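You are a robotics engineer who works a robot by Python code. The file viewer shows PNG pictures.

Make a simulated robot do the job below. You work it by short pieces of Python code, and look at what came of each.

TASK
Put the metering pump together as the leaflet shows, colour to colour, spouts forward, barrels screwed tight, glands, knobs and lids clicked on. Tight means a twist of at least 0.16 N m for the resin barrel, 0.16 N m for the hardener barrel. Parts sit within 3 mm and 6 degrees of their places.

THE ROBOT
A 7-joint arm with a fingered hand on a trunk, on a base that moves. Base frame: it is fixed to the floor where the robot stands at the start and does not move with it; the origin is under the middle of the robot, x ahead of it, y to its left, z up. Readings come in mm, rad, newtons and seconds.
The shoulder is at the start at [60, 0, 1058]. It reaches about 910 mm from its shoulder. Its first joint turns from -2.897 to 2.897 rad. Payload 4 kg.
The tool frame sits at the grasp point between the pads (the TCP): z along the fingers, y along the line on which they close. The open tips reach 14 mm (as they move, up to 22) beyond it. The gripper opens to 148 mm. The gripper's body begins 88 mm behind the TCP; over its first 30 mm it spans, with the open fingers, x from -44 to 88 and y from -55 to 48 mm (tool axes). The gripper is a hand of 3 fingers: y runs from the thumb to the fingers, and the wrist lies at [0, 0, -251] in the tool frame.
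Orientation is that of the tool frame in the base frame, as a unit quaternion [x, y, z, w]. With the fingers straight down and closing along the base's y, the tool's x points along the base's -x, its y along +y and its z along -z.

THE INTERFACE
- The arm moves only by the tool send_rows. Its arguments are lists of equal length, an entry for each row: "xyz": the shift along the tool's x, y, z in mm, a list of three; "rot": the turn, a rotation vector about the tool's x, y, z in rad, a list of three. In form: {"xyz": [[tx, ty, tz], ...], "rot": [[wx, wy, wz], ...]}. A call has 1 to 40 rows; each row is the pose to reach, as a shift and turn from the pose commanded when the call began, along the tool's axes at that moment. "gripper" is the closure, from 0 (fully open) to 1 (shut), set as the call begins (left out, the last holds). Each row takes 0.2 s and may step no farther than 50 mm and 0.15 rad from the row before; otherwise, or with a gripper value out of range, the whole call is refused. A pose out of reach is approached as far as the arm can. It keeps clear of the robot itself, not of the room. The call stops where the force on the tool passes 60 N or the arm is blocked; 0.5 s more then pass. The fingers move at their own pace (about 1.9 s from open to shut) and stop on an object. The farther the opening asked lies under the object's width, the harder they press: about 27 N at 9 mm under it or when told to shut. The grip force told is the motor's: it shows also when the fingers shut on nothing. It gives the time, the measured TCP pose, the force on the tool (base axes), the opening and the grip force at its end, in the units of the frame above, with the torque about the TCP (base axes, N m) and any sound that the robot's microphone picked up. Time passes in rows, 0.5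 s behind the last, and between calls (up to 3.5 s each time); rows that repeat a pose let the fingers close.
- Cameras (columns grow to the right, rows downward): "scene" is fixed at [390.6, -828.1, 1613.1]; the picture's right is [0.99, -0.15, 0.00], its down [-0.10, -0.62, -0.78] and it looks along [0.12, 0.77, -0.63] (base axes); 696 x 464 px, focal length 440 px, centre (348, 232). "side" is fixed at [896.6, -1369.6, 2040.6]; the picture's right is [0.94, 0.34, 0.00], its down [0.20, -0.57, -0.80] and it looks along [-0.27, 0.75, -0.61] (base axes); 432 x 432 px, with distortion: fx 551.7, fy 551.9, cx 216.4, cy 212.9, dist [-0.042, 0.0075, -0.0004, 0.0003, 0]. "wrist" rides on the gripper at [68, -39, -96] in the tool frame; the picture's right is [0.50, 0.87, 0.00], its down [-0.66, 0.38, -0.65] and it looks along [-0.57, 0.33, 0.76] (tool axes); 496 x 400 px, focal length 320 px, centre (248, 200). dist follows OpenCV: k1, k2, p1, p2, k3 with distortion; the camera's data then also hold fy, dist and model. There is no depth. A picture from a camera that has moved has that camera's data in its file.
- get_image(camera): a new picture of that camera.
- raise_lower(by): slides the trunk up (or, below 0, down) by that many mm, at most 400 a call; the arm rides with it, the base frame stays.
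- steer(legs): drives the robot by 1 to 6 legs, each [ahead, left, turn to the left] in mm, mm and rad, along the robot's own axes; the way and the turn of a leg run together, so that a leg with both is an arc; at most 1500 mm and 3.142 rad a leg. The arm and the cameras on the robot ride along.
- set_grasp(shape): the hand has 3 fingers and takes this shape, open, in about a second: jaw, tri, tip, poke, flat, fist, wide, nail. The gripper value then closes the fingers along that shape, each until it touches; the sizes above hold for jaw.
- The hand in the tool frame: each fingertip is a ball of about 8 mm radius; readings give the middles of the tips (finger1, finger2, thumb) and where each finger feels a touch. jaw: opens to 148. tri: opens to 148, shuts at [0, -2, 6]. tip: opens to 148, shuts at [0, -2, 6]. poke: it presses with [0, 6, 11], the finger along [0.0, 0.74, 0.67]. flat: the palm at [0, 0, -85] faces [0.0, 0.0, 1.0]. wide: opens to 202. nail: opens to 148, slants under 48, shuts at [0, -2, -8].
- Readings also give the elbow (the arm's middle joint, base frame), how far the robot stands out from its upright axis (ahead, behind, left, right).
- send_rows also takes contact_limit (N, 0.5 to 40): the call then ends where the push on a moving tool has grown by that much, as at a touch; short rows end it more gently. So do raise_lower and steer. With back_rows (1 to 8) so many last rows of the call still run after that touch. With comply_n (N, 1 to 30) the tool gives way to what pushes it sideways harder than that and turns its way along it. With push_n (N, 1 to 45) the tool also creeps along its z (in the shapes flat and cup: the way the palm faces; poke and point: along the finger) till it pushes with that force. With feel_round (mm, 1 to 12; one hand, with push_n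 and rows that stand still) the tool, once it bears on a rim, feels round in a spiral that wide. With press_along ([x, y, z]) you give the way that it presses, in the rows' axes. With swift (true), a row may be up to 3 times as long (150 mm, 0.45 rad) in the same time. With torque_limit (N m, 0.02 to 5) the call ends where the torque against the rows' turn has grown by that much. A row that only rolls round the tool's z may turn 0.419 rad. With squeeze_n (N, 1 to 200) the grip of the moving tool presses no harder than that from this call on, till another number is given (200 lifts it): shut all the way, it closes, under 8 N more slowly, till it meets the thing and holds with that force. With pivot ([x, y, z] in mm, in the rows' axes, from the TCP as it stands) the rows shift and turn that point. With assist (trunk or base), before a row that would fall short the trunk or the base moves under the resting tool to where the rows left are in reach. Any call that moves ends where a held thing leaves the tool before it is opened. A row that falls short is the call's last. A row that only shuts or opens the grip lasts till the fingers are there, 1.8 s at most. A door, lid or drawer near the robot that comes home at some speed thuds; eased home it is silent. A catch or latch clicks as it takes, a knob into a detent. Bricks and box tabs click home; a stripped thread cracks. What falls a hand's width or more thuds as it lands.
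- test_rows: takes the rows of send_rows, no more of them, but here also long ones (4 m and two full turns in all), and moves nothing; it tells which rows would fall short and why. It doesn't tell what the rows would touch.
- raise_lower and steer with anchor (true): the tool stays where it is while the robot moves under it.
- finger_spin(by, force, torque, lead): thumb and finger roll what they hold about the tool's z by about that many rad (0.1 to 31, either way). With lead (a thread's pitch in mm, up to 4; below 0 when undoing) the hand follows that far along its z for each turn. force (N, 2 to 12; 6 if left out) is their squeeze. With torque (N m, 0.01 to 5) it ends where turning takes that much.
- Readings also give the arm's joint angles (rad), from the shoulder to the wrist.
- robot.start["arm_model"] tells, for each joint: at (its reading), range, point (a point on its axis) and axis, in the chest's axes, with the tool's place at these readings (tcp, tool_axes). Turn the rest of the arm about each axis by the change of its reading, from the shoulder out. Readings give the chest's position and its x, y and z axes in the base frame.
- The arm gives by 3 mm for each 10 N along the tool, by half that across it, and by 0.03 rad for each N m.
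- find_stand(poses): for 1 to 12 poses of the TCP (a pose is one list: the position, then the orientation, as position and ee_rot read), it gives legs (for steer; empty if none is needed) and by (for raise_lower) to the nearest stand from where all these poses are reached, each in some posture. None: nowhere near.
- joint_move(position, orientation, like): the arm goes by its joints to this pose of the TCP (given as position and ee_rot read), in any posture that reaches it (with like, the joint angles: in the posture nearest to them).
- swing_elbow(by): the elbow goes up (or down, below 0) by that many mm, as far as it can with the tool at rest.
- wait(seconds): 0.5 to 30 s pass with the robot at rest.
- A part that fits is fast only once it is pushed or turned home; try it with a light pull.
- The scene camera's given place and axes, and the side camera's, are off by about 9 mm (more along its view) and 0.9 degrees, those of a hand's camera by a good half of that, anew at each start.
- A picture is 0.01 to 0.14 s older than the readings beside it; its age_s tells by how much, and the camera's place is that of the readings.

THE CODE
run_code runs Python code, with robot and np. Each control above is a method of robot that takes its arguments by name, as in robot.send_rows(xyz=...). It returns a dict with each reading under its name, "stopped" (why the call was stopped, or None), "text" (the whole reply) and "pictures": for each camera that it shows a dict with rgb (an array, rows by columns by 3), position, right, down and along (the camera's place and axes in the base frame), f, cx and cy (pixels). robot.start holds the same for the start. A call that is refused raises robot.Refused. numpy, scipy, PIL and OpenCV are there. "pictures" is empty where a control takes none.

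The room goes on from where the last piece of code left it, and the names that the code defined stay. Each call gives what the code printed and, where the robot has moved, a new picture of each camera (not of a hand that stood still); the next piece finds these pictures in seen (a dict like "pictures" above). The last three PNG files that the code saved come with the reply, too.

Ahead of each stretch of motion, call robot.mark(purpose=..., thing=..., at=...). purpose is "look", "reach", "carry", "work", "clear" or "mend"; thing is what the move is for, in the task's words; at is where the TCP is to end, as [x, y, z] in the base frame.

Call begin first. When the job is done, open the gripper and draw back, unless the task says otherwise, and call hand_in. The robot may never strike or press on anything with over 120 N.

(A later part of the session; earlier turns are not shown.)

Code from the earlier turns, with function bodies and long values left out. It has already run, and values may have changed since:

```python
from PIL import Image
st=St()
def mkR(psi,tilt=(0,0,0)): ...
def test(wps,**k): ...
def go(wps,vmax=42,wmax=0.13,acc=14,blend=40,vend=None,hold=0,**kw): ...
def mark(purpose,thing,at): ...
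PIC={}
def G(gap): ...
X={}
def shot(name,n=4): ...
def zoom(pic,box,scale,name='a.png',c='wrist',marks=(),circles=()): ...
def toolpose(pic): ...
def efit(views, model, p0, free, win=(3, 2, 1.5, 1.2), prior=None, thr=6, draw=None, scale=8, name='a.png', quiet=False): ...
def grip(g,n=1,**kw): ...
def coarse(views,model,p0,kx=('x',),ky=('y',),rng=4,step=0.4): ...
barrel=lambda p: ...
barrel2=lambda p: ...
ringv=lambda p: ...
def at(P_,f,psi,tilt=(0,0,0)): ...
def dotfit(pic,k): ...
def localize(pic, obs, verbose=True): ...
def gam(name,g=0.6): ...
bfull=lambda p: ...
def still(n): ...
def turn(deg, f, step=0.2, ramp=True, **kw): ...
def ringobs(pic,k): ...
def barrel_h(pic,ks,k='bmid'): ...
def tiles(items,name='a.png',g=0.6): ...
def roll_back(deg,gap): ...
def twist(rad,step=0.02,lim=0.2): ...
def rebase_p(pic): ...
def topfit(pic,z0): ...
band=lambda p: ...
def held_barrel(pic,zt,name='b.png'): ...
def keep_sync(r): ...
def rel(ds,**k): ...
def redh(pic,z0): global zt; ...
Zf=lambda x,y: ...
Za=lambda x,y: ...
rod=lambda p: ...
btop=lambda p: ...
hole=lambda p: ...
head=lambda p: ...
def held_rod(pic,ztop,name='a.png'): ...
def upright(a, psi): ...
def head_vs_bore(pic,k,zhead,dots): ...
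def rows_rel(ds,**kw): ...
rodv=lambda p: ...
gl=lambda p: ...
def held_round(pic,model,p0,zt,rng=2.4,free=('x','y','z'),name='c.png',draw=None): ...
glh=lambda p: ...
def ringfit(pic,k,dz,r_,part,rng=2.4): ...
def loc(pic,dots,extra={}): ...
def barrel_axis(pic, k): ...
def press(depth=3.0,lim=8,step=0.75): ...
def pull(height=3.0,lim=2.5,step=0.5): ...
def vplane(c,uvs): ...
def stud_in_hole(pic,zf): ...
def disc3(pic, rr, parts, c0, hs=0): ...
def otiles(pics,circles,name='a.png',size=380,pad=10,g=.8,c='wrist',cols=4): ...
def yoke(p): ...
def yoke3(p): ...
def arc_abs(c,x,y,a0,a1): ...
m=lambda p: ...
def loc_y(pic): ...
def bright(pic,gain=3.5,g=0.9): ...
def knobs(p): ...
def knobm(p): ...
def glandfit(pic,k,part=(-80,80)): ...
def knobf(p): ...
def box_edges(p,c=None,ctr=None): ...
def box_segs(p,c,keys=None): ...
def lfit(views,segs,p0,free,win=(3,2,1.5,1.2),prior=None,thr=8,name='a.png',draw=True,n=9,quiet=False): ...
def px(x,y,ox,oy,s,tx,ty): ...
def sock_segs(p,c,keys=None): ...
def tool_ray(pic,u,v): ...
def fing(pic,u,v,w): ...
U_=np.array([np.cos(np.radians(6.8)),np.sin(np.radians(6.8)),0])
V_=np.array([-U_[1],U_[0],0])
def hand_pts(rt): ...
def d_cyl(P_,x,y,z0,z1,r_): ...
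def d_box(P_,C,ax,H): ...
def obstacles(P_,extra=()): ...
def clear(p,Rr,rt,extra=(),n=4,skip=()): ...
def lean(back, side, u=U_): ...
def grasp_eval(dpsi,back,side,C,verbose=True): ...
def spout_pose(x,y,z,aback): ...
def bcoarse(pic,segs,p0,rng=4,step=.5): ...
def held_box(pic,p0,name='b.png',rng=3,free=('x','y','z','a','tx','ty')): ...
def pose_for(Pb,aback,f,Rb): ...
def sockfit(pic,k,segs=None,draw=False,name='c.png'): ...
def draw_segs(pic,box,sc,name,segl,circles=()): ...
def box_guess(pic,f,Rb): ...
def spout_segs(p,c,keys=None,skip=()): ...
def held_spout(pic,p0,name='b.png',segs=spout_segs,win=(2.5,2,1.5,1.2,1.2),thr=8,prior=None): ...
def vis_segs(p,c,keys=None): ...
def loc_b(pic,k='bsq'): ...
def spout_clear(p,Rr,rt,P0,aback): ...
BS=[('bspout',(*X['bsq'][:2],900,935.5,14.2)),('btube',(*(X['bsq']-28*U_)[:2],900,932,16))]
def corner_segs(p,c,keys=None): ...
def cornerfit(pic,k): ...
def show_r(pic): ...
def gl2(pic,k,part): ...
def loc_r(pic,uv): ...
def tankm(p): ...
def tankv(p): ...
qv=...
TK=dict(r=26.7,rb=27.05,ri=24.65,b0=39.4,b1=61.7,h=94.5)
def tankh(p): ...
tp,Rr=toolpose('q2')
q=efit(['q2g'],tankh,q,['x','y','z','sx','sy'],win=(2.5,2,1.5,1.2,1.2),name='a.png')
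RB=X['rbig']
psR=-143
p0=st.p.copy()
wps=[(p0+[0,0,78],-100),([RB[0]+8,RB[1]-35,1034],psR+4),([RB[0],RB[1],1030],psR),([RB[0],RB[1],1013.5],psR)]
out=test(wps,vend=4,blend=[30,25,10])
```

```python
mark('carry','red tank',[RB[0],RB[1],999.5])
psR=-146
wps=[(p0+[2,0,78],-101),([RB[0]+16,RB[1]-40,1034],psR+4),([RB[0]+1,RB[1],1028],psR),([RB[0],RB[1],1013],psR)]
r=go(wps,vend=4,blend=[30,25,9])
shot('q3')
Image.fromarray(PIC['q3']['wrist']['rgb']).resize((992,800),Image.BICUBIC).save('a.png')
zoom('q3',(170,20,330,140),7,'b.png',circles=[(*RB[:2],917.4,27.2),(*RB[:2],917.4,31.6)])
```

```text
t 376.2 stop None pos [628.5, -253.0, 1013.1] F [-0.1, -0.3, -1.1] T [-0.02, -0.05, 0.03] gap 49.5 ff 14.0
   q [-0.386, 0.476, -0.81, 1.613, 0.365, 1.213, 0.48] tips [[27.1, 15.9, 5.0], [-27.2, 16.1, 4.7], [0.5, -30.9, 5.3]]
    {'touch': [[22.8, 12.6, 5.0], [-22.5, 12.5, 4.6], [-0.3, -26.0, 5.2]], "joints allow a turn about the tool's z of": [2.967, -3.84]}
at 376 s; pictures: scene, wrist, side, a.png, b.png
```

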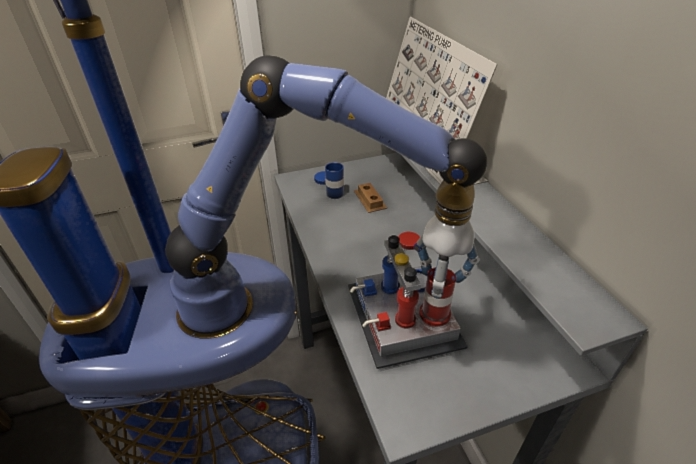

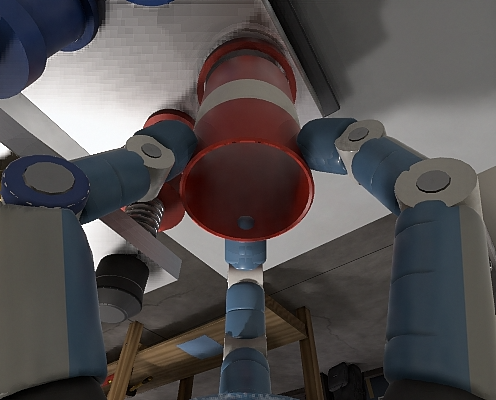

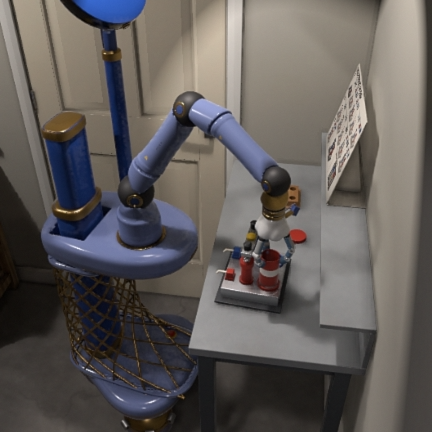

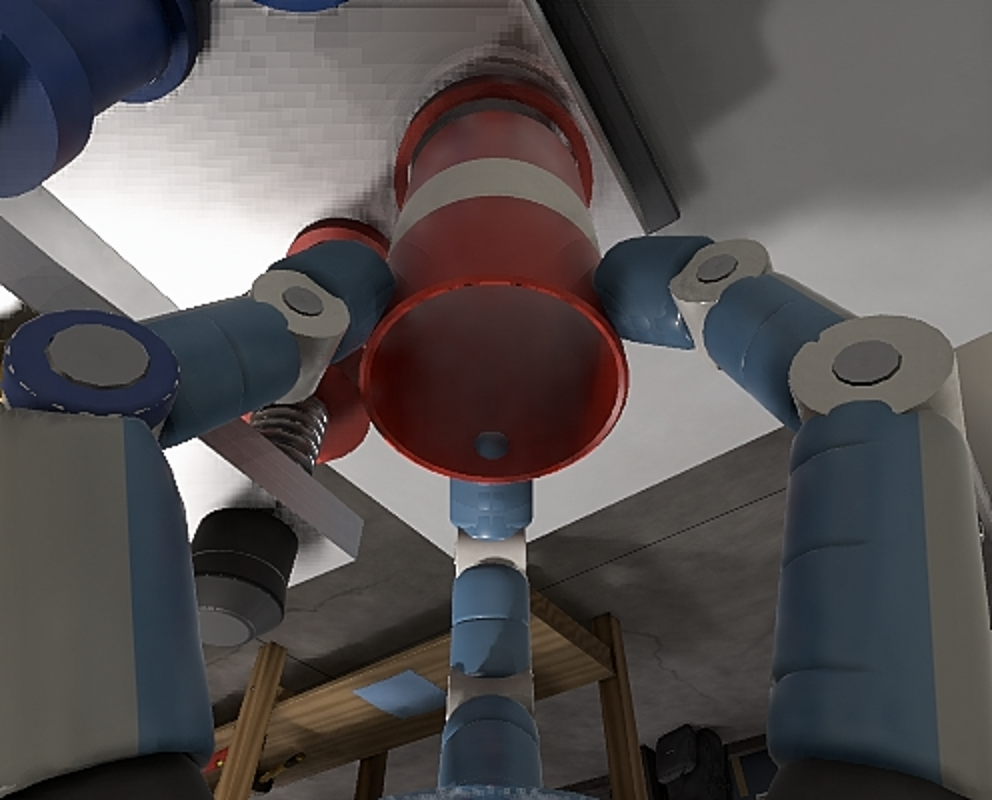

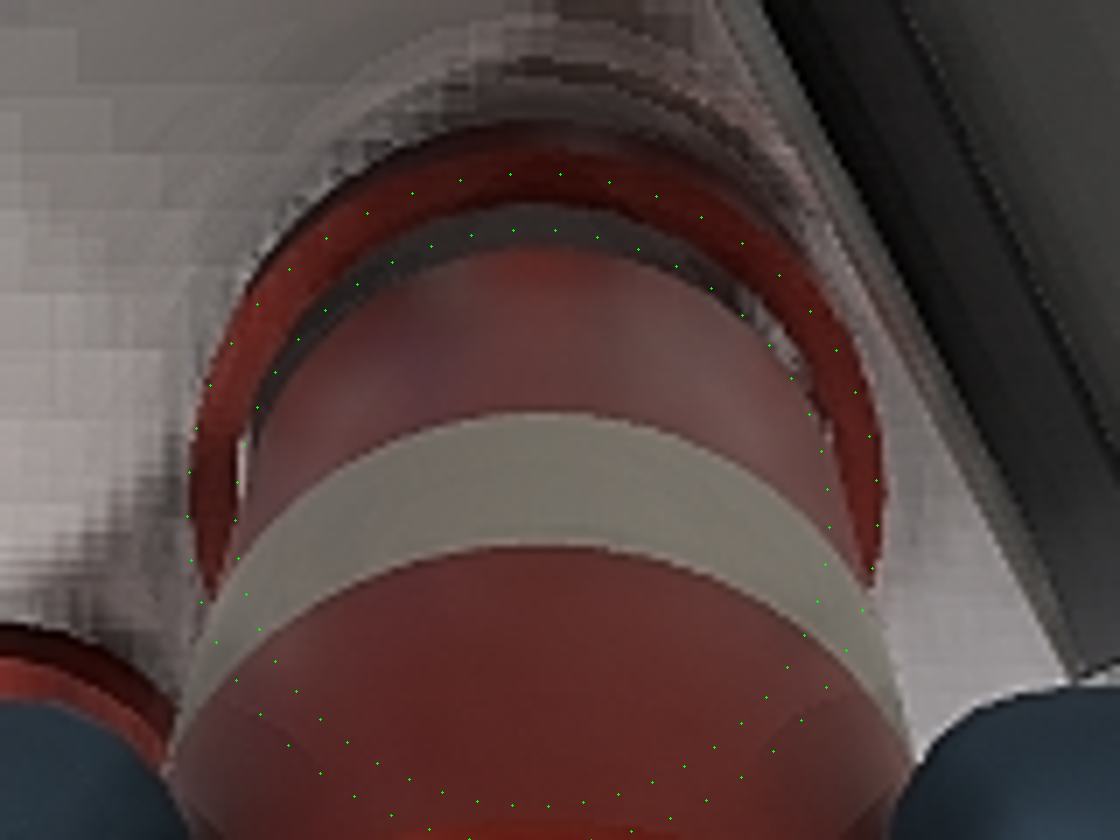

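```python
def tank_vs_ring(pic,k,zf=90.5,gain=2.2):
    bright(pic,gain);pg=pic+'g';tp,Rr=toolpose(pic);C=X[k]
    m=lambda p:[(p['x'],p['y'],917.2,p['ri'],(-78,78)),(p['x'],p['y'],917.2,p['ro'],(40,100)),(p['x'],p['y'],917.2,p['ro'],(-100,-40))]
    q=coarse([pg],m,dict(x=C[0],y=C[1],ri=27.25,ro=31.6),rng=4);qr=efit([pg],m,q,['x','y','ri','ro'],win=(2,1.5,1.2),name='b.png',prior={'ri':.2,'ro':.2})
    m2=lambda p:[(p['x'],p['y'],tp[2]-zf,p['r'],(-72,72))]
    q=coarse([pg],m2,dict(x=tp[0],y=tp[1],r=26.5),rng=1.6);qf=efit([pg],m2,q,['x','y','r'],win=(1.5,1.2,1.2),name='c.png',prior={'r':.2})
    d=np.array([qr['x']-qf['x'],qr['y']-qf['y'],0]);print('tcp',tp,'foot-tcp',qf['x']-tp[0],qf['y']-tp[1],'move',d,'foot above ring',tp[2]-zf-917.2);return d
d=tank_vs_ring('q3','rbig')
```

```text
{'x': 630.3, 'y': -250.46, 'ri': 27.25, 'ro': 31.66} n 37 med 0.12
{'x': 630.26, 'y': -251.82, 'r': 26.53} n 20 med 0.13
tcp [ 630.33 -251.11 1012.66] foot-tcp -0.0689530340272313 -0.7104494740800931 move [0.04 1.36 0.  ] foot above ring 4.964599847636691
at 376 s; pictures: b.png, c.png
```

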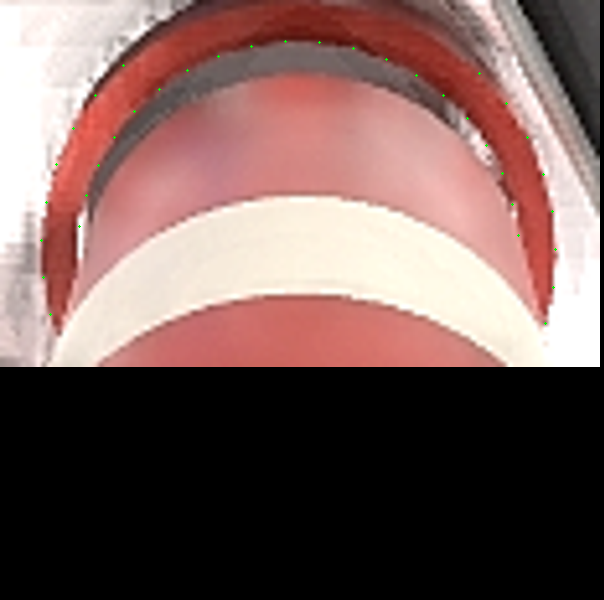

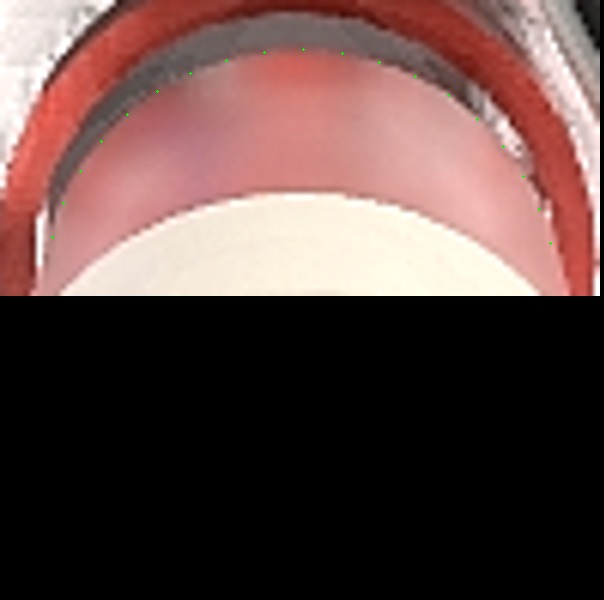

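```python
dz=[1,2.5,4,5.2,6.4,7.6,9,10.5,12,13,14,15,16]
r=rows_rel([[0,1.15,-z] for z in dz],contact_limit=3.5)
shot('q4');bright('q4',2.0)
zoom('q4g',(170,20,330,140),7,'a.png')
```

```text
t 378.9 stop stopped in row 11: the force on the tool changed by as much as was asked; the commanded pose now lies on the row's line, as far along as the tool got pos [629.1, -252.0, 1001.8] F [0.2, -0.3, 0.3] T [-0.01, -0.02, -0.01] gap 49.5 ff 14.3
   q [-0.382, 0.485, -0.801, 1.634, 0.372, 1.185, 0.475] tips [[27.1, 15.9, 5.0], [-27.2, 16.1, 4.7], [0.5, -30.9, 5.3]]
    {'touch': [[22.6, 12.7, 5.2], [-22.3, 12.5, 5.2], [-0.6, -25.5, 5.6]], "joints allow a turn about the tool's z of": [2.967, -3.84], 'stopped in row 11': "the force on the tool changed by as much as was asked; the commanded pose now lies on the row's line, as far along as the tool got"}
at 379 s; pictures: scene, wrist, side, a.png
```

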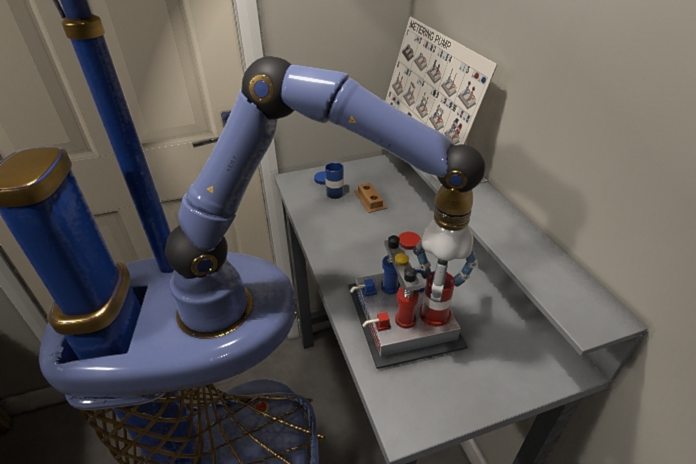

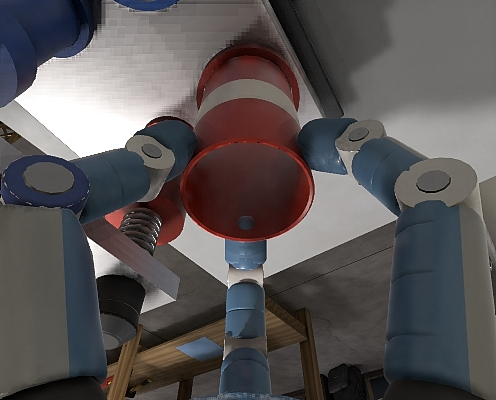

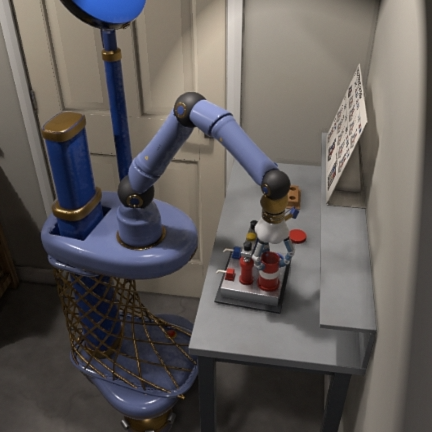

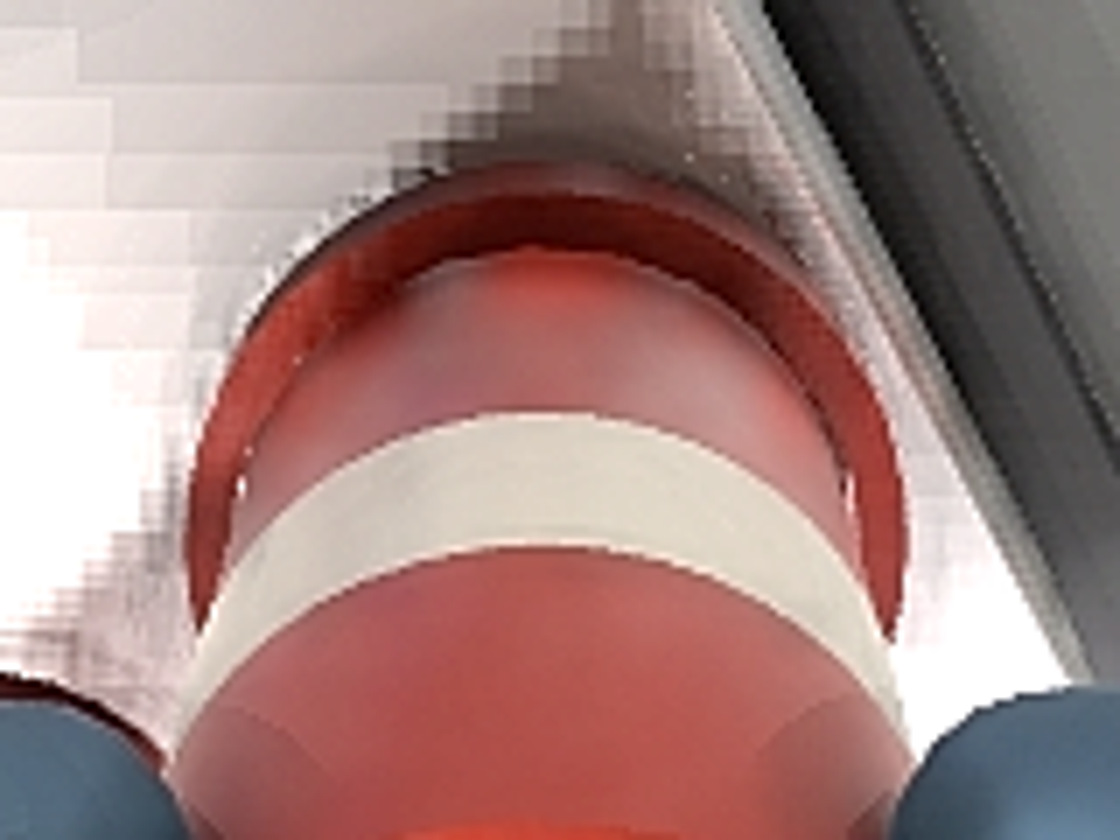

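```python
mark('work','red tank',st.p+[0,0,-2])
r=press(5,6,0.8)
shot('q5');bright('q5',2.0)
zoom('q5g',(170,20,330,140),7,'a.png')
for pc in ('q3','q4','q5'):
    pg=pc+'g';C=X['rbig']
    m=lambda p:[(p['x'],p['y'],917.2,31.65,(40,100)),(p['x'],p['y'],917.2,31.65,(-100,-40)),(p['x'],p['y'],908.9,31.65,(-45,45))]
    q=coarse([pg],m,dict(x=C[0],y=C[1]),rng=4);qr=efit([pg],m,q,['x','y'],win=(2,1.5,1.2),draw=False);print(pc,toolpose(pc)[0],toolpose(pc)[0][:2]-[qr['x'],qr['y']],PIC[pc]['r']['position'])
```

```text
t 380.5 stop None pos [628.7, -252.8, 997.1] F [-0.3, 0.2, 0.6] T [-0.01, -0.01, 0.0] gap 49.5 ff 14.2
   q [-0.382, 0.487, -0.798, 1.646, 0.375, 1.173, 0.471] tips [[27.1, 15.9, 5.0], [-27.2, 16.1, 4.7], [0.5, -30.9, 5.3]]
    {'touch': [[23.8, 13.3, 5.3], [-22.9, 12.5, 5.6], [-0.8, -25.8, 5.4]], "joints allow a turn about the tool's z of": [2.967, -3.84]}
  press went 4.7
{'x': 630.36, 'y': -250.46} n 26 med 0.14
q3 [ 630.33 -251.11 1012.66] [-0.02 -0.65] [628.5, -253.0, 1013.1]
{'x': 629.89, 'y': -251.13} n 27 med 0.12
q4 [ 629.49 -250.72 1003.12] [-0.4   0.41] [629.1, -252.0, 1001.8]
{'x': 628.67, 'y': -251.95} n 26 med 0.18
q5 [ 627.89 -251.35  997.22] [-0.78  0.59] [628.7, -252.8, 997.1]
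at 381 s; pictures: scene, wrist, side, a.png
```

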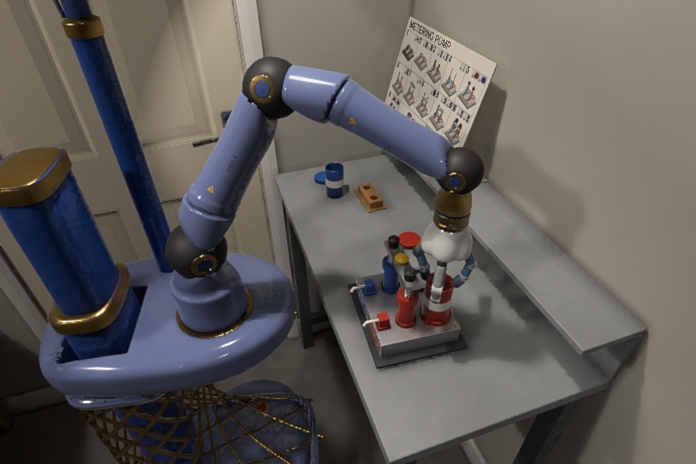

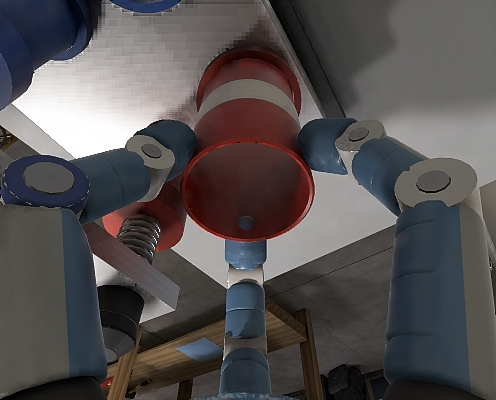

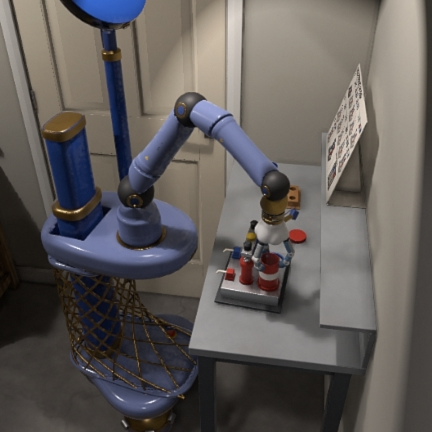

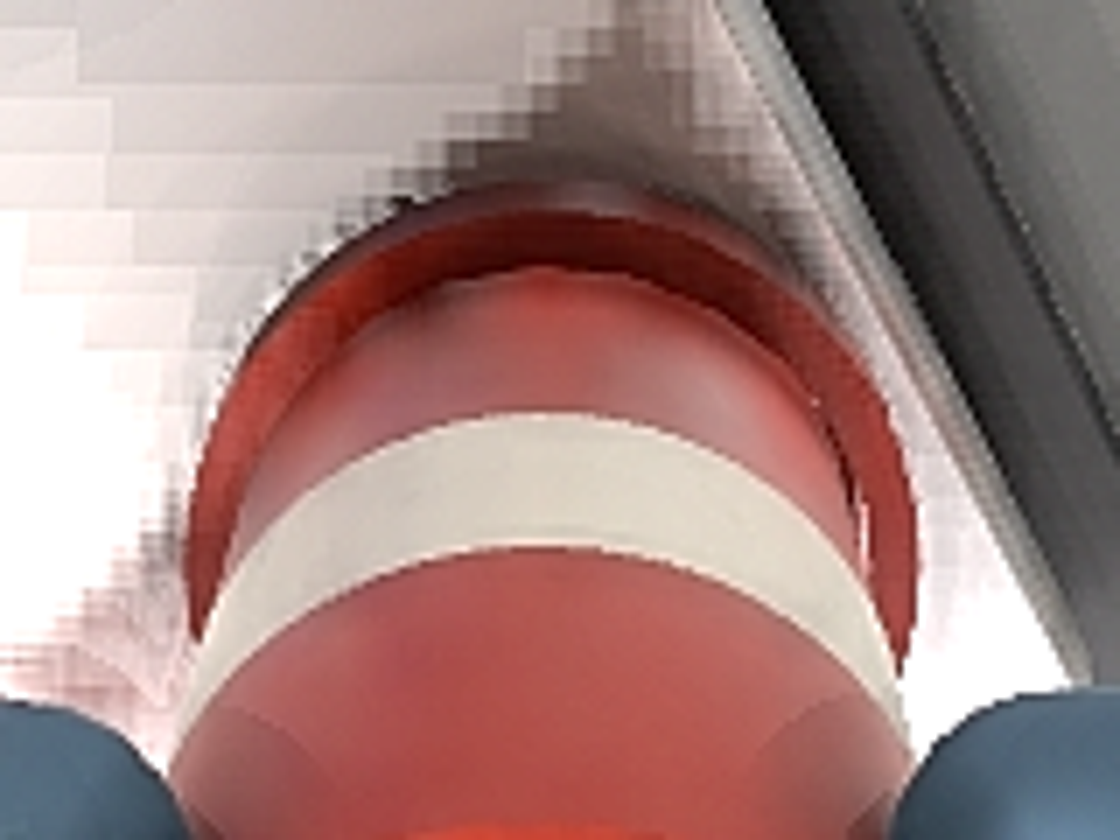

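```python
r=press(3,4,0.6)
shot('q6');bright('q6',2.0)
zoom('q6g',(170,20,330,140),7,'a.png')
```

```text
t 381.7 stop stopped in row 3: the force on the tool changed by as much as was asked; the commanded pose now lies on the row's line, as far along as the tool got pos [627.9, -251.0, 997.8] F [1.2, 0.8, 1.1] T [-0.01, -0.03, -0.02] gap 49.6 ff 13.9
   q [-0.38, 0.489, -0.796, 1.642, 0.377, 1.175, 0.471] tips [[27.1, 15.9, 5.0], [-26.7, 15.6, 4.7], [0.5, -30.9, 5.3]]
    {'touch': [[23.8, 12.5, 4.8], [-23.8, 13.5, 4.8], [0.0, -26.8, 5.1]], "joints allow a turn about the tool's z of": [2.967, -3.84], 'stopped in row 3': "the force on the tool changed by as much as was asked; the commanded pose now lies on the row's line, as far along as the tool got"}
  press went -0.7
at 382 s; pictures: scene, wrist, side, a.png
```

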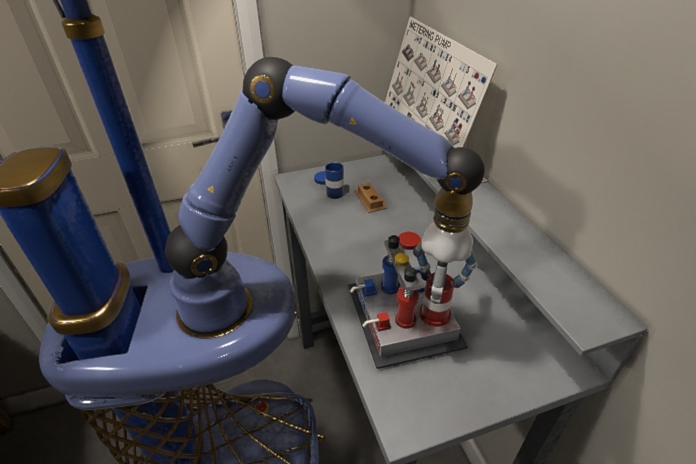

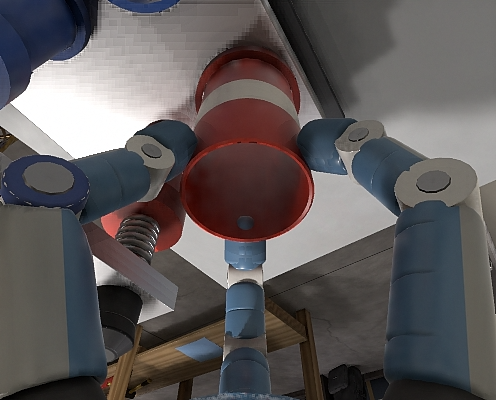

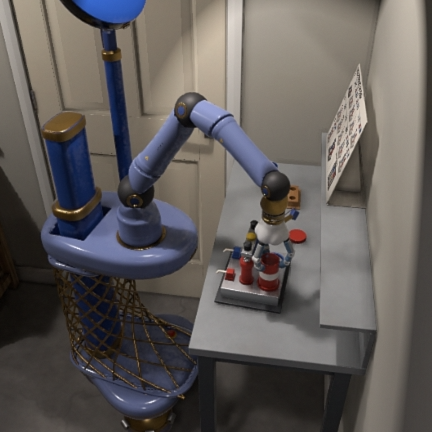

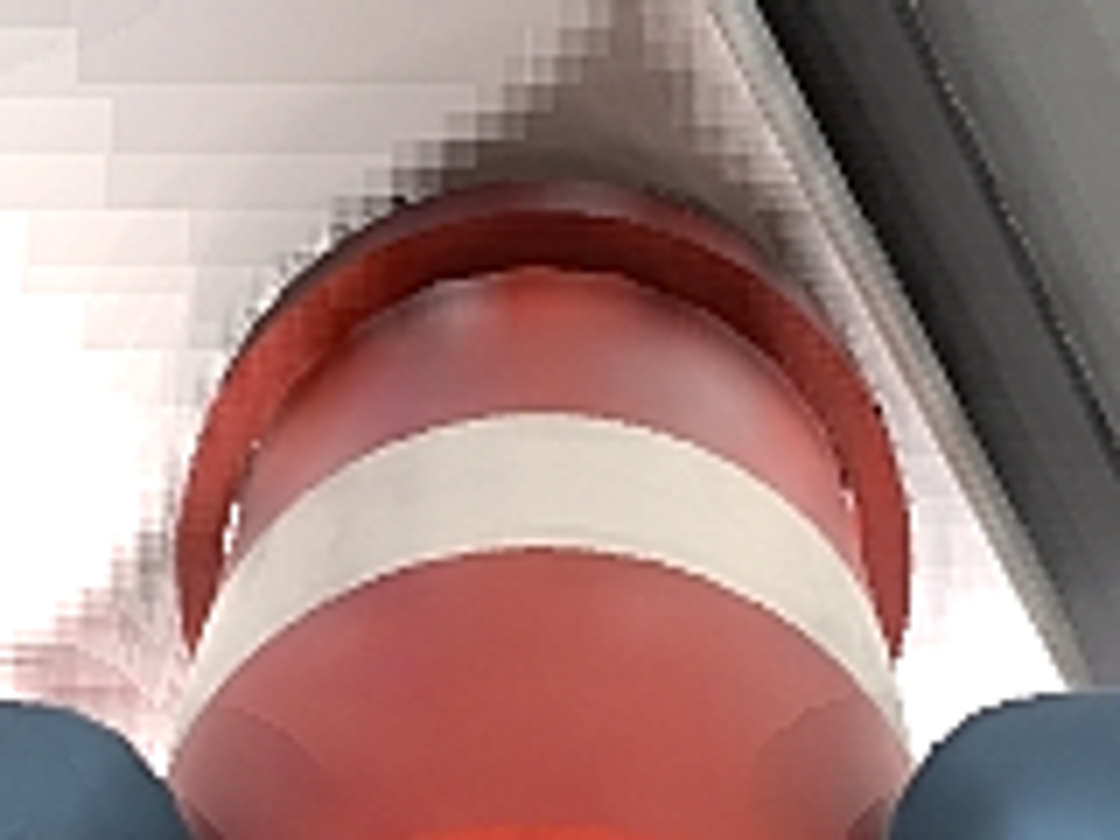

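```python
mark('clear','red tank',st.p+[0,0,30])
r=grip(G(68))
BT=np.array([479,282.5,955]);p0=st.p.copy();psT=-140
OB=BS+[('rtank',(*RB[:2],908,1004,27)),('btank',(*BT[:2],860,955.5,27))]
mark('reach','blue tank',[BT[0],BT[1],950.5])
st.tilt=np.zeros(3);st.R=mkR(st.psi,st.tilt)
wps=[(p0+[0,0,45],st.psi),(p0+[6,70,82],st.psi),([BT[0]+8,BT[1]-30,1030],psT),([BT[0],BT[1],988],psT)]
out=test(wps,vend=6,acc=12,blend=[22,50,35])
cl=[clear(o[:3],mkR(o[3],o[4:]),42,OB,n=1)[0] for o in out];print(cl)
if min(cl)[0]>5:
    r=go(wps,vend=6,acc=12,blend=[22,50,35])
    shot('r1');bright('r1',1.5)
    q=coarse(['r1g'],tankm,dict(TK,x=BT[0],y=BT[1],z=860),rng=4.4)
    qt=efit(['r1g'],tankm,q,['x','y','z'],win=(2,1.5,1.2,1.2),name='a.png',prior={'z':1.});print(toolpose('r1')[0])
```

```text
t 383.0 stop None pos [627.9, -251.1, 997.3] F [1.0, -0.3, -0.4] T [0.01, -0.01, 0.01] gap 68.0 ff 0.1
   q [-0.379, 0.49, -0.796, 1.642, 0.377, 1.173, 0.471] tips [[35.9, 21.1, 5.3], [-35.6, 20.4, 6.2], [-0.1, -41.3, 5.6]]
    {'mean force': [-0.14, 0.13, 1.12], "joints allow a turn about the tool's z of": [2.967, -3.84]}
19 every row is in reach
fingertips at the last pose, as now bent (base frame): [[522.0, 289.0, 984.0], [467.0, 243.0, 984.0], [455.0, 313.0, 984.0]]
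[(5.9, 'rtank', 'f1'), (12.8, 'button', 'th'), (23.9, 'rknob', 'f2'), (34.9, 'rknob', 'f2'), (37.4, 'button', 'f2'), (24.6, 'bknob', 'f2'), (31.8, 'bknob', 'f2'), (59.4, 'bknob', 'f2'), (92.9, 'yoke', 'f2'), (98.7, 'shelf', 'f1'), (100.6, 'shelf', 'f1'), (102.8, 'shelf', 'f1'), (97.1, 'btank', 'th'), (73.3, 'btank', 'th'), (63.3, 'btank', 'th'), (50.7, 'btank', 'th'), (35.6, 'btank', 'th'), (26.3, 'btank', 'th'), (23.3, 'btank', 'f1')]
t 387.3 stop None pos [478.7, 282.1, 989.4] F [-0.1, -0.3, 0.8] T [-0.01, 0.01, -0.01] gap 68.4 ff 0.0
   q [-1.285, 0.648, -0.529, 1.321, 0.328, 1.257, 1.627] tips [[35.9, 21.1, 5.3], [-35.6, 20.4, 6.2], [-0.1, -42.3, 6.1]]
    {"joints allow a turn about the tool's z of": [1.745, -5.411]}
{'x': 477.99, 'y': 283.6, 'z': 862.33} n 83 med 0.11
[479.71 283.69 990.89]
at 387 s; pictures: scene, wrist, side, a.png
```

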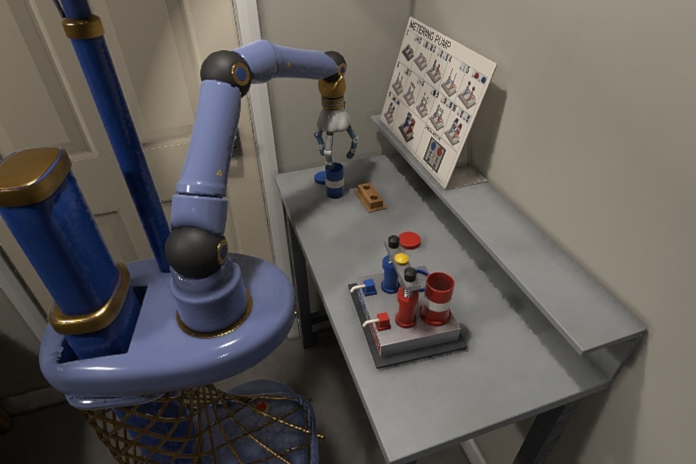

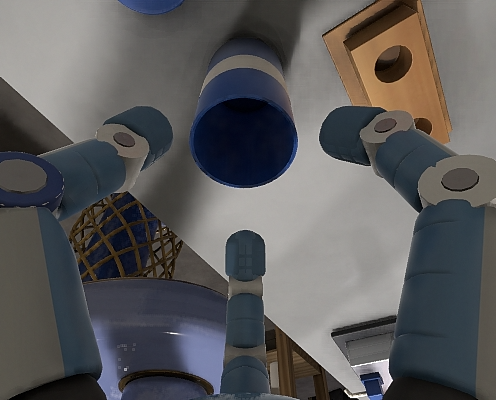

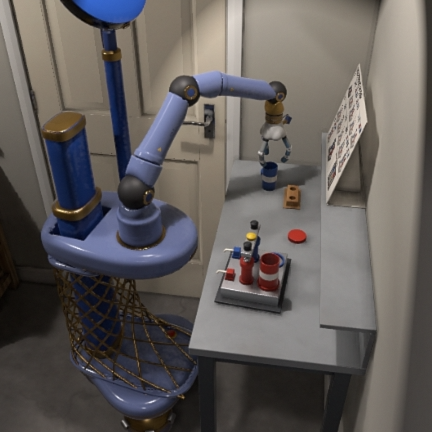

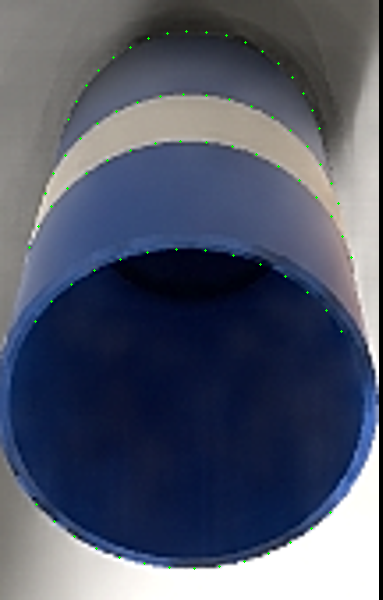

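```python
rebase_p('r1')
r=go([([qt['x'],qt['y'],qt['z']+90],)],acc=7,vend=3)
r=grip(G(38),squeeze_n=14)
shot('r2');bright('r2',1.5)
tp,Rr=toolpose('r2')
q=coarse(['r2g'],tankh,dict(TK,x=tp[0],y=tp[1],z=tp[2]-90,sx=0,sy=0),rng=2.4)
q=efit(['r2g'],tankh,q,['x','y','z','sx','sy'],win=(2.5,2,1.5,1.2,1.2),name='a.png');print(tp)
BB=X['bbig'];psB=-141
rebase_p('r2'); st.p=(st.p+np.array(st.last['position']))/2
p0=st.p.copy()
wps=[(p0+[0,0,82],psB),(np.r_[BB[:2],1034]+95*V_+6*U_,psB),([BB[0]+1,BB[1],1028],psB),([BB[0],BB[1],1011],psB)]
out=test(wps,vend=4,blend=[40,60,9])
OB=BS+[('rtank',(*RB[:2],908,1004,27))]
for o in out: print(o[:4].round(0),clear(o[:3],mkR(o[3],o[4:]),31.5,OB,n=2))
for z in (1011,997): print(z,clear([BB[0],BB[1],z],mkR(psB),31.5,OB,n=2),clear([BB[0],BB[1],z],mkR(psB),41,OB,n=2))
```

```text
t 388.6 stop None pos [479.4, 281.5, 950.1] F [0.0, 0.3, -0.8] T [0.01, 0.02, -0.01] gap 68.4 ff 0.0
   q [-1.283, 0.681, -0.51, 1.391, 0.344, 1.157, 1.611] tips [[35.9, 21.1, 5.3], [-35.6, 20.4, 6.2], [-0.1, -42.3, 6.1]]
    {"joints allow a turn about the tool's z of": [1.745, -5.411]}
t 389.8 stop None pos [479.3, 281.4, 950.1] F [0.3, -0.2, -0.6] T [0.02, -0.02, -0.01] gap 50.2 ff 14.1
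   q [-1.283, 0.681, -0.51, 1.391, 0.344, 1.157, 1.611] tips [[27.5, 14.9, 5.1], [-28.1, 16.0, 5.0], [0.0, -31.2, 5.2]]
    {'mean force': [0.07, 0.11, 0.09], 'touch': [[24.0, 12.2, 4.8], [-22.8, 13.8, 4.9], [-0.6, -25.9, 4.1]], "joints allow a turn about the tool's z of": [1.745, -5.411]}
{'x': 479.55, 'y': 281.77, 'z': 863.12, 'sx': 0.17, 'sy': 0.98} n 95 med 0.17
[479.31 282.33 951.53]
17 every row is in reach
fingertips at the last pose, as now bent (base frame): [[648.0, -152.0, 1005.0], [605.0, -188.0, 1005.0], [597.0, -134.0, 1005.0]]
[ 479.  282.  964. -140.] [(91.0, 'bench', 'f1'), (110.5, 'shelf', 'f1')]
[ 479.  282.  990. -140.] [(113.9, 'shelf', 'f1'), (117.3, 'bench', 'f1')]
[ 484.  269. 1026. -141.] [(121.5, 'shelf', 'f1'), (152.8, 'bench', 'f1')]
[ 498.  234. 1033. -141.] [(117.6, 'shelf', 'f1'), (160.0, 'bench', 'f1')]
[ 512.  197. 1033. -141.] [(111.4, 'shelf', 'f1'), (160.1, 'bench', 'f1')]
[ 526.  160. 1033. -141.] [(105.3, 'shelf', 'f1'), (160.2, 'bench', 'f1')]
[ 541.  123. 1033. -141.] [(99.3, 'shelf', 'f1'), (160.4, 'bench', 'f1')]
[ 555.   87. 1033. -141.] [(93.3, 'shelf', 'f1'), (160.5, 'bench', 'f1')]
[ 569.   50. 1034. -141.] [(87.4, 'shelf', 'f1'), (137.8, 'yoke', 'f2')]
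[ 583.   13. 1034. -141.] [(81.5, 'shelf', 'f1'), (101.4, 'yoke', 'f2')]
[ 597.  -24. 1034. -141.] [(67.0, 'yoke', 'f2'), (72.6, 'bknob', 'f2')]
[ 608.  -62. 1033. -141.] [(36.6, 'yoke', 'f2'), (43.1, 'bknob', 'f2')]
[ 615. -101. 1032. -141.] [(23.2, 'bknob', 'f2'), (23.9, 'yoke', 'f2')]
[ 617. -132. 1030. -141.] [(21.8, 'yoke', 'f2'), (24.7, 'bknob', 'f2')]
[ 618. -154. 1027. -141.] [(17.6, 'button', 'f2'), (19.7, 'yoke', 'f2')]
[ 618. -157. 1015. -141.] [(14.6, 'button', 'f2'), (16.7, 'yoke', 'f2')]
[ 618. -157. 1011. -141.] [(13.7, 'button', 'f2'), (15.9, 'yoke', 'f2')]
1011 [(13.7, 'button', 'f2'), (15.9, 'yoke', 'f2')] [(11.1, 'button', 'f2'), (12.1, 'yoke', 'f2')]
997 [(12.2, 'button', 'f2'), (13.8, 'yoke', 'f2')] [(10.1, 'button', 'f2'), (10.8, 'yoke', 'f2')]
at 390 s; pictures: scene, wrist, side, a.png
```

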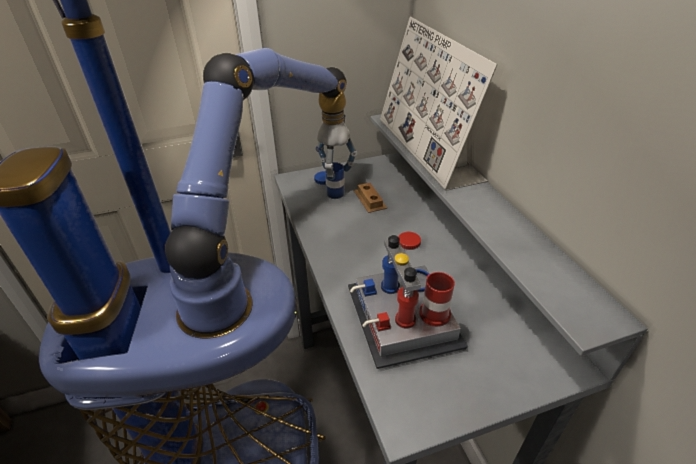

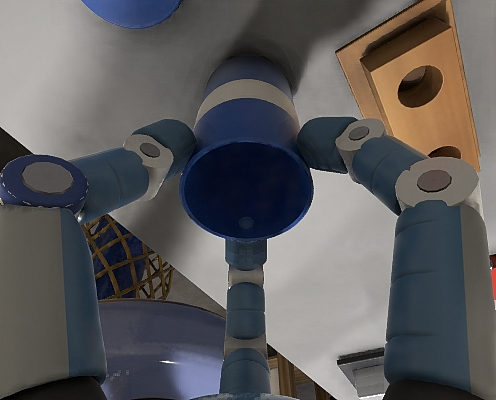

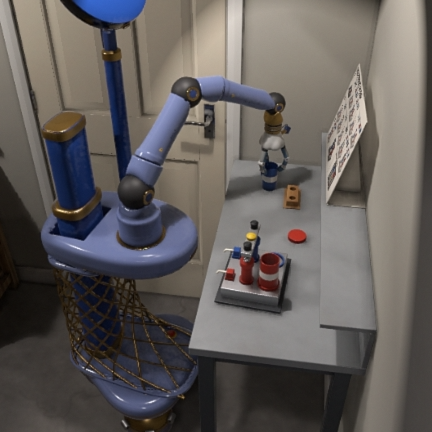

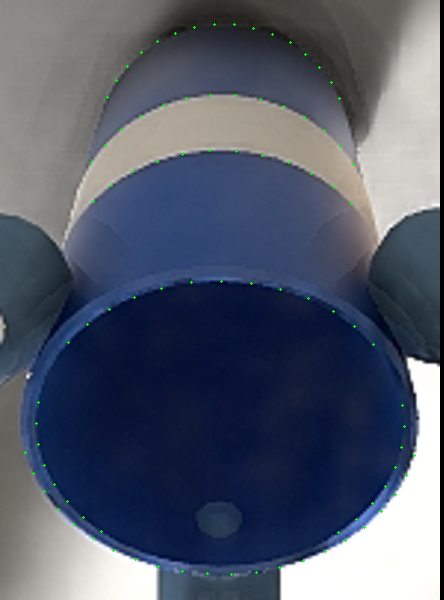

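```python
mark('carry','blue tank',[BB[0],BB[1],997])
wps[-1]=([BB[0]+1,BB[1],1010],psB)
r=go(wps,vend=4,blend=[40,60,9])
shot('r3')
d=tank_vs_ring('r3','bbig',zf=88.0,gain=2.0)
zoom('r3g',(170,20,330,140),7,'a.png')
```

```text
t 393.5 stop None pos [617.9, -157.6, 1007.5] F [0.0, -0.2, -0.1] T [-0.01, 0.01, 0.02] gap 50.5 ff 14.2
   q [-0.581, 0.396, -0.749, 1.707, 0.291, 1.155, 0.649] tips [[27.2, 16.1, 4.9], [-28.0, 14.7, 5.2], [0.0, -31.2, 5.2]]
    {'touch': [[22.6, 13.2, 5.6], [-22.4, 13.2, 5.2], [-1.3, -26.3, 5.1]], "joints allow a turn about the tool's z of": [2.967, -3.84]}
{'x': 618.75, 'y': -156.29, 'ri': 27.29, 'ro': 31.59} n 35 med 0.18
{'x': 620.12, 'y': -158.84, 'r': 27.11} n 21 med 0.1
tcp [ 619.67 -157.45 1007.62] foot-tcp 0.45633119435319713 -1.3905871008170436 move [-1.37  2.55  0.  ] foot above ring 2.4244870056448917
at 394 s; pictures: scene, wrist, side, b.png, c.png, a.png
```

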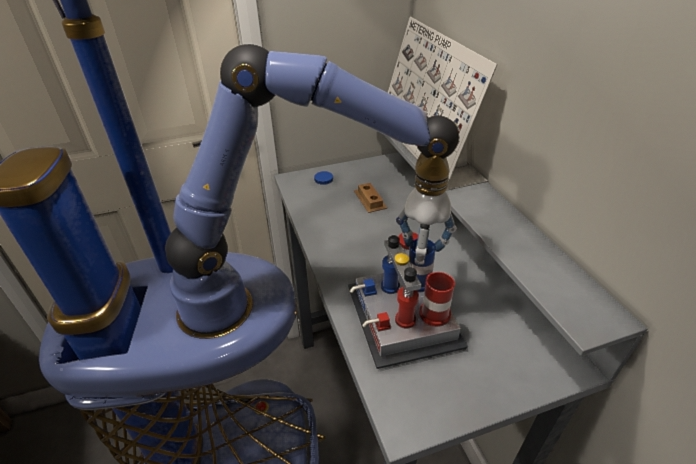

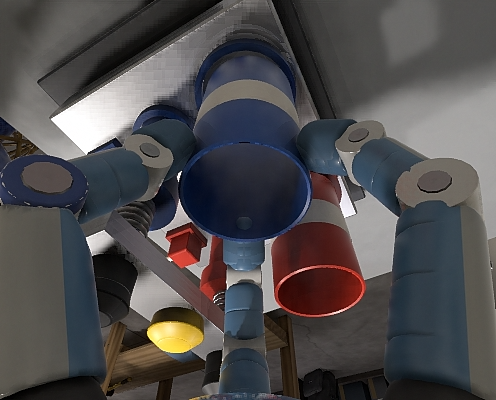

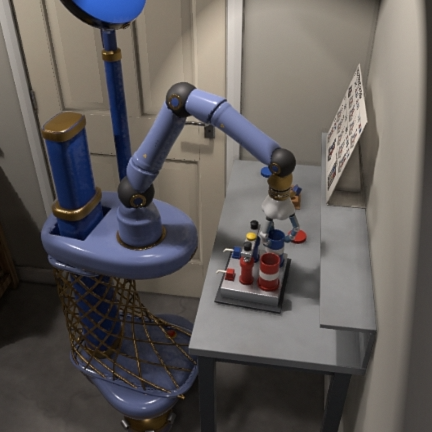

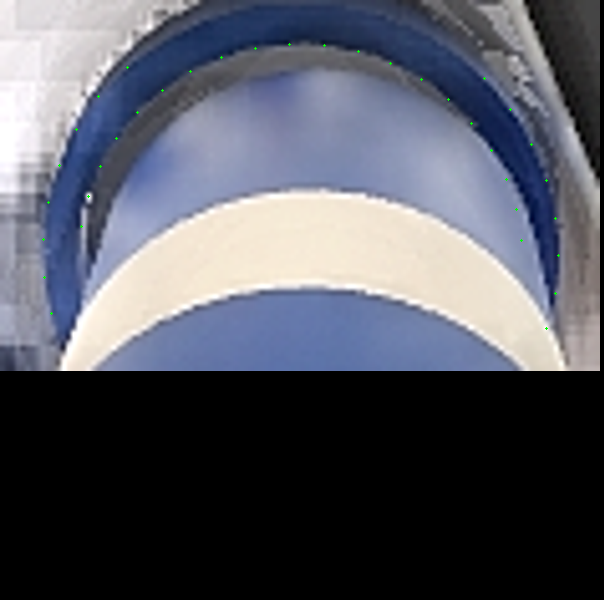

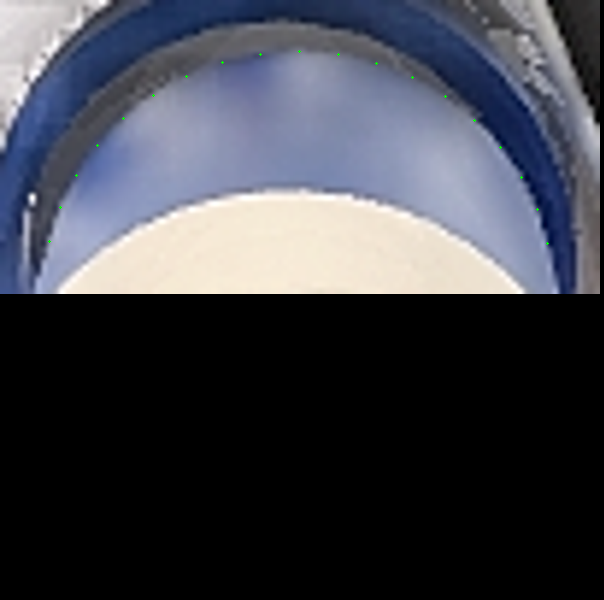

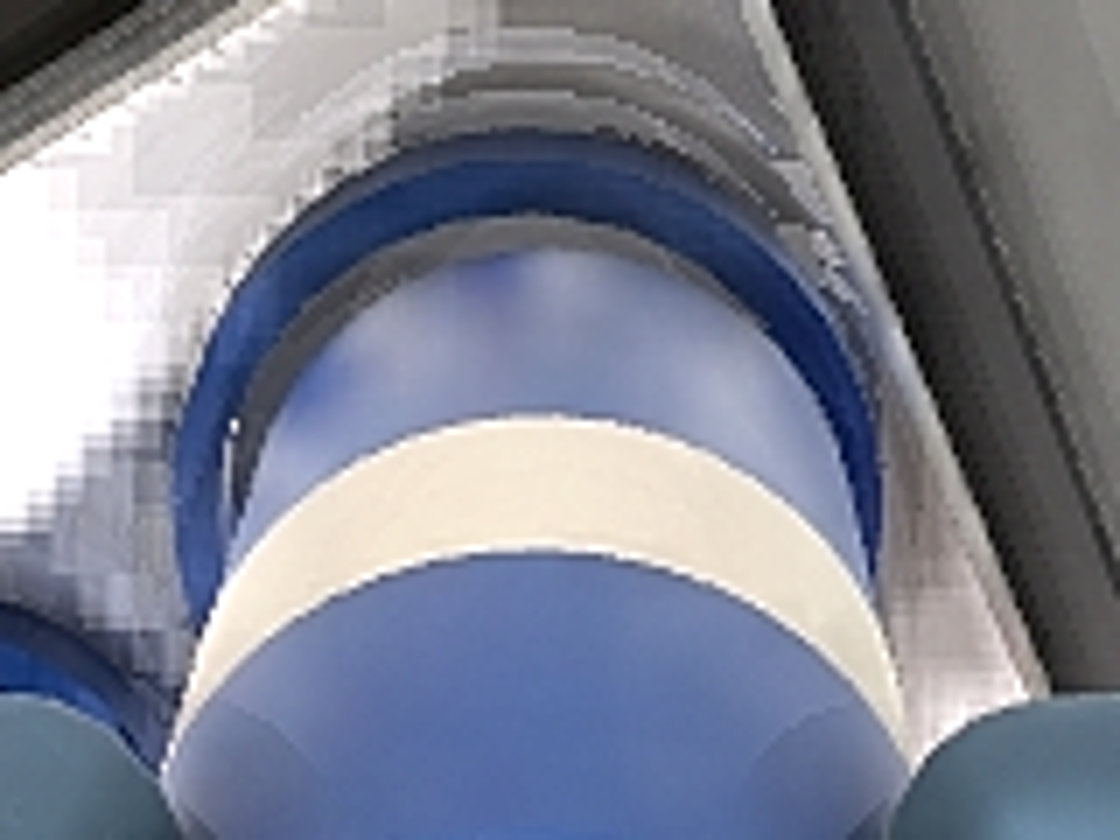

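```python
dz=[-0.2,0.3,1.2,2.2,3.2,4.4,5.8,7.4,9,10,11,12,13,14]
r=rows_rel([[-1.4,2.05,-z] for z in dz],contact_limit=5)
shot('r4');bright('r4',2.0)
zoom('r4g',(170,20,330,140),7,'a.png')
```

```text
t 397.1 stop stopped in row 14: the force on the tool changed by as much as was asked; the commanded pose now lies on the row's line, as far along as the tool got pos [614.8, -157.7, 998.2] F [1.3, -0.8, 1.2] T [0.02, 0.02, -0.01] gap 50.3 ff 14.1
   q [-0.585, 0.4, -0.74, 1.735, 0.297, 1.122, 0.649] tips [[27.7, 15.6, 5.2], [-26.6, 15.9, 5.3], [0.0, -31.2, 5.2]]
    {'touch': [[23.7, 13.3, 5.3], [-23.1, 14.0, 5.0], [-1.0, -25.3, 5.1]], "joints allow a turn about the tool's z of": [2.967, -3.84], 'stopped in row 14': "the force on the tool changed by as much as was asked; the commanded pose now lies on the row's line, as far along as the tool got"}
at 397 s; pictures: scene, wrist, side, a.png
```

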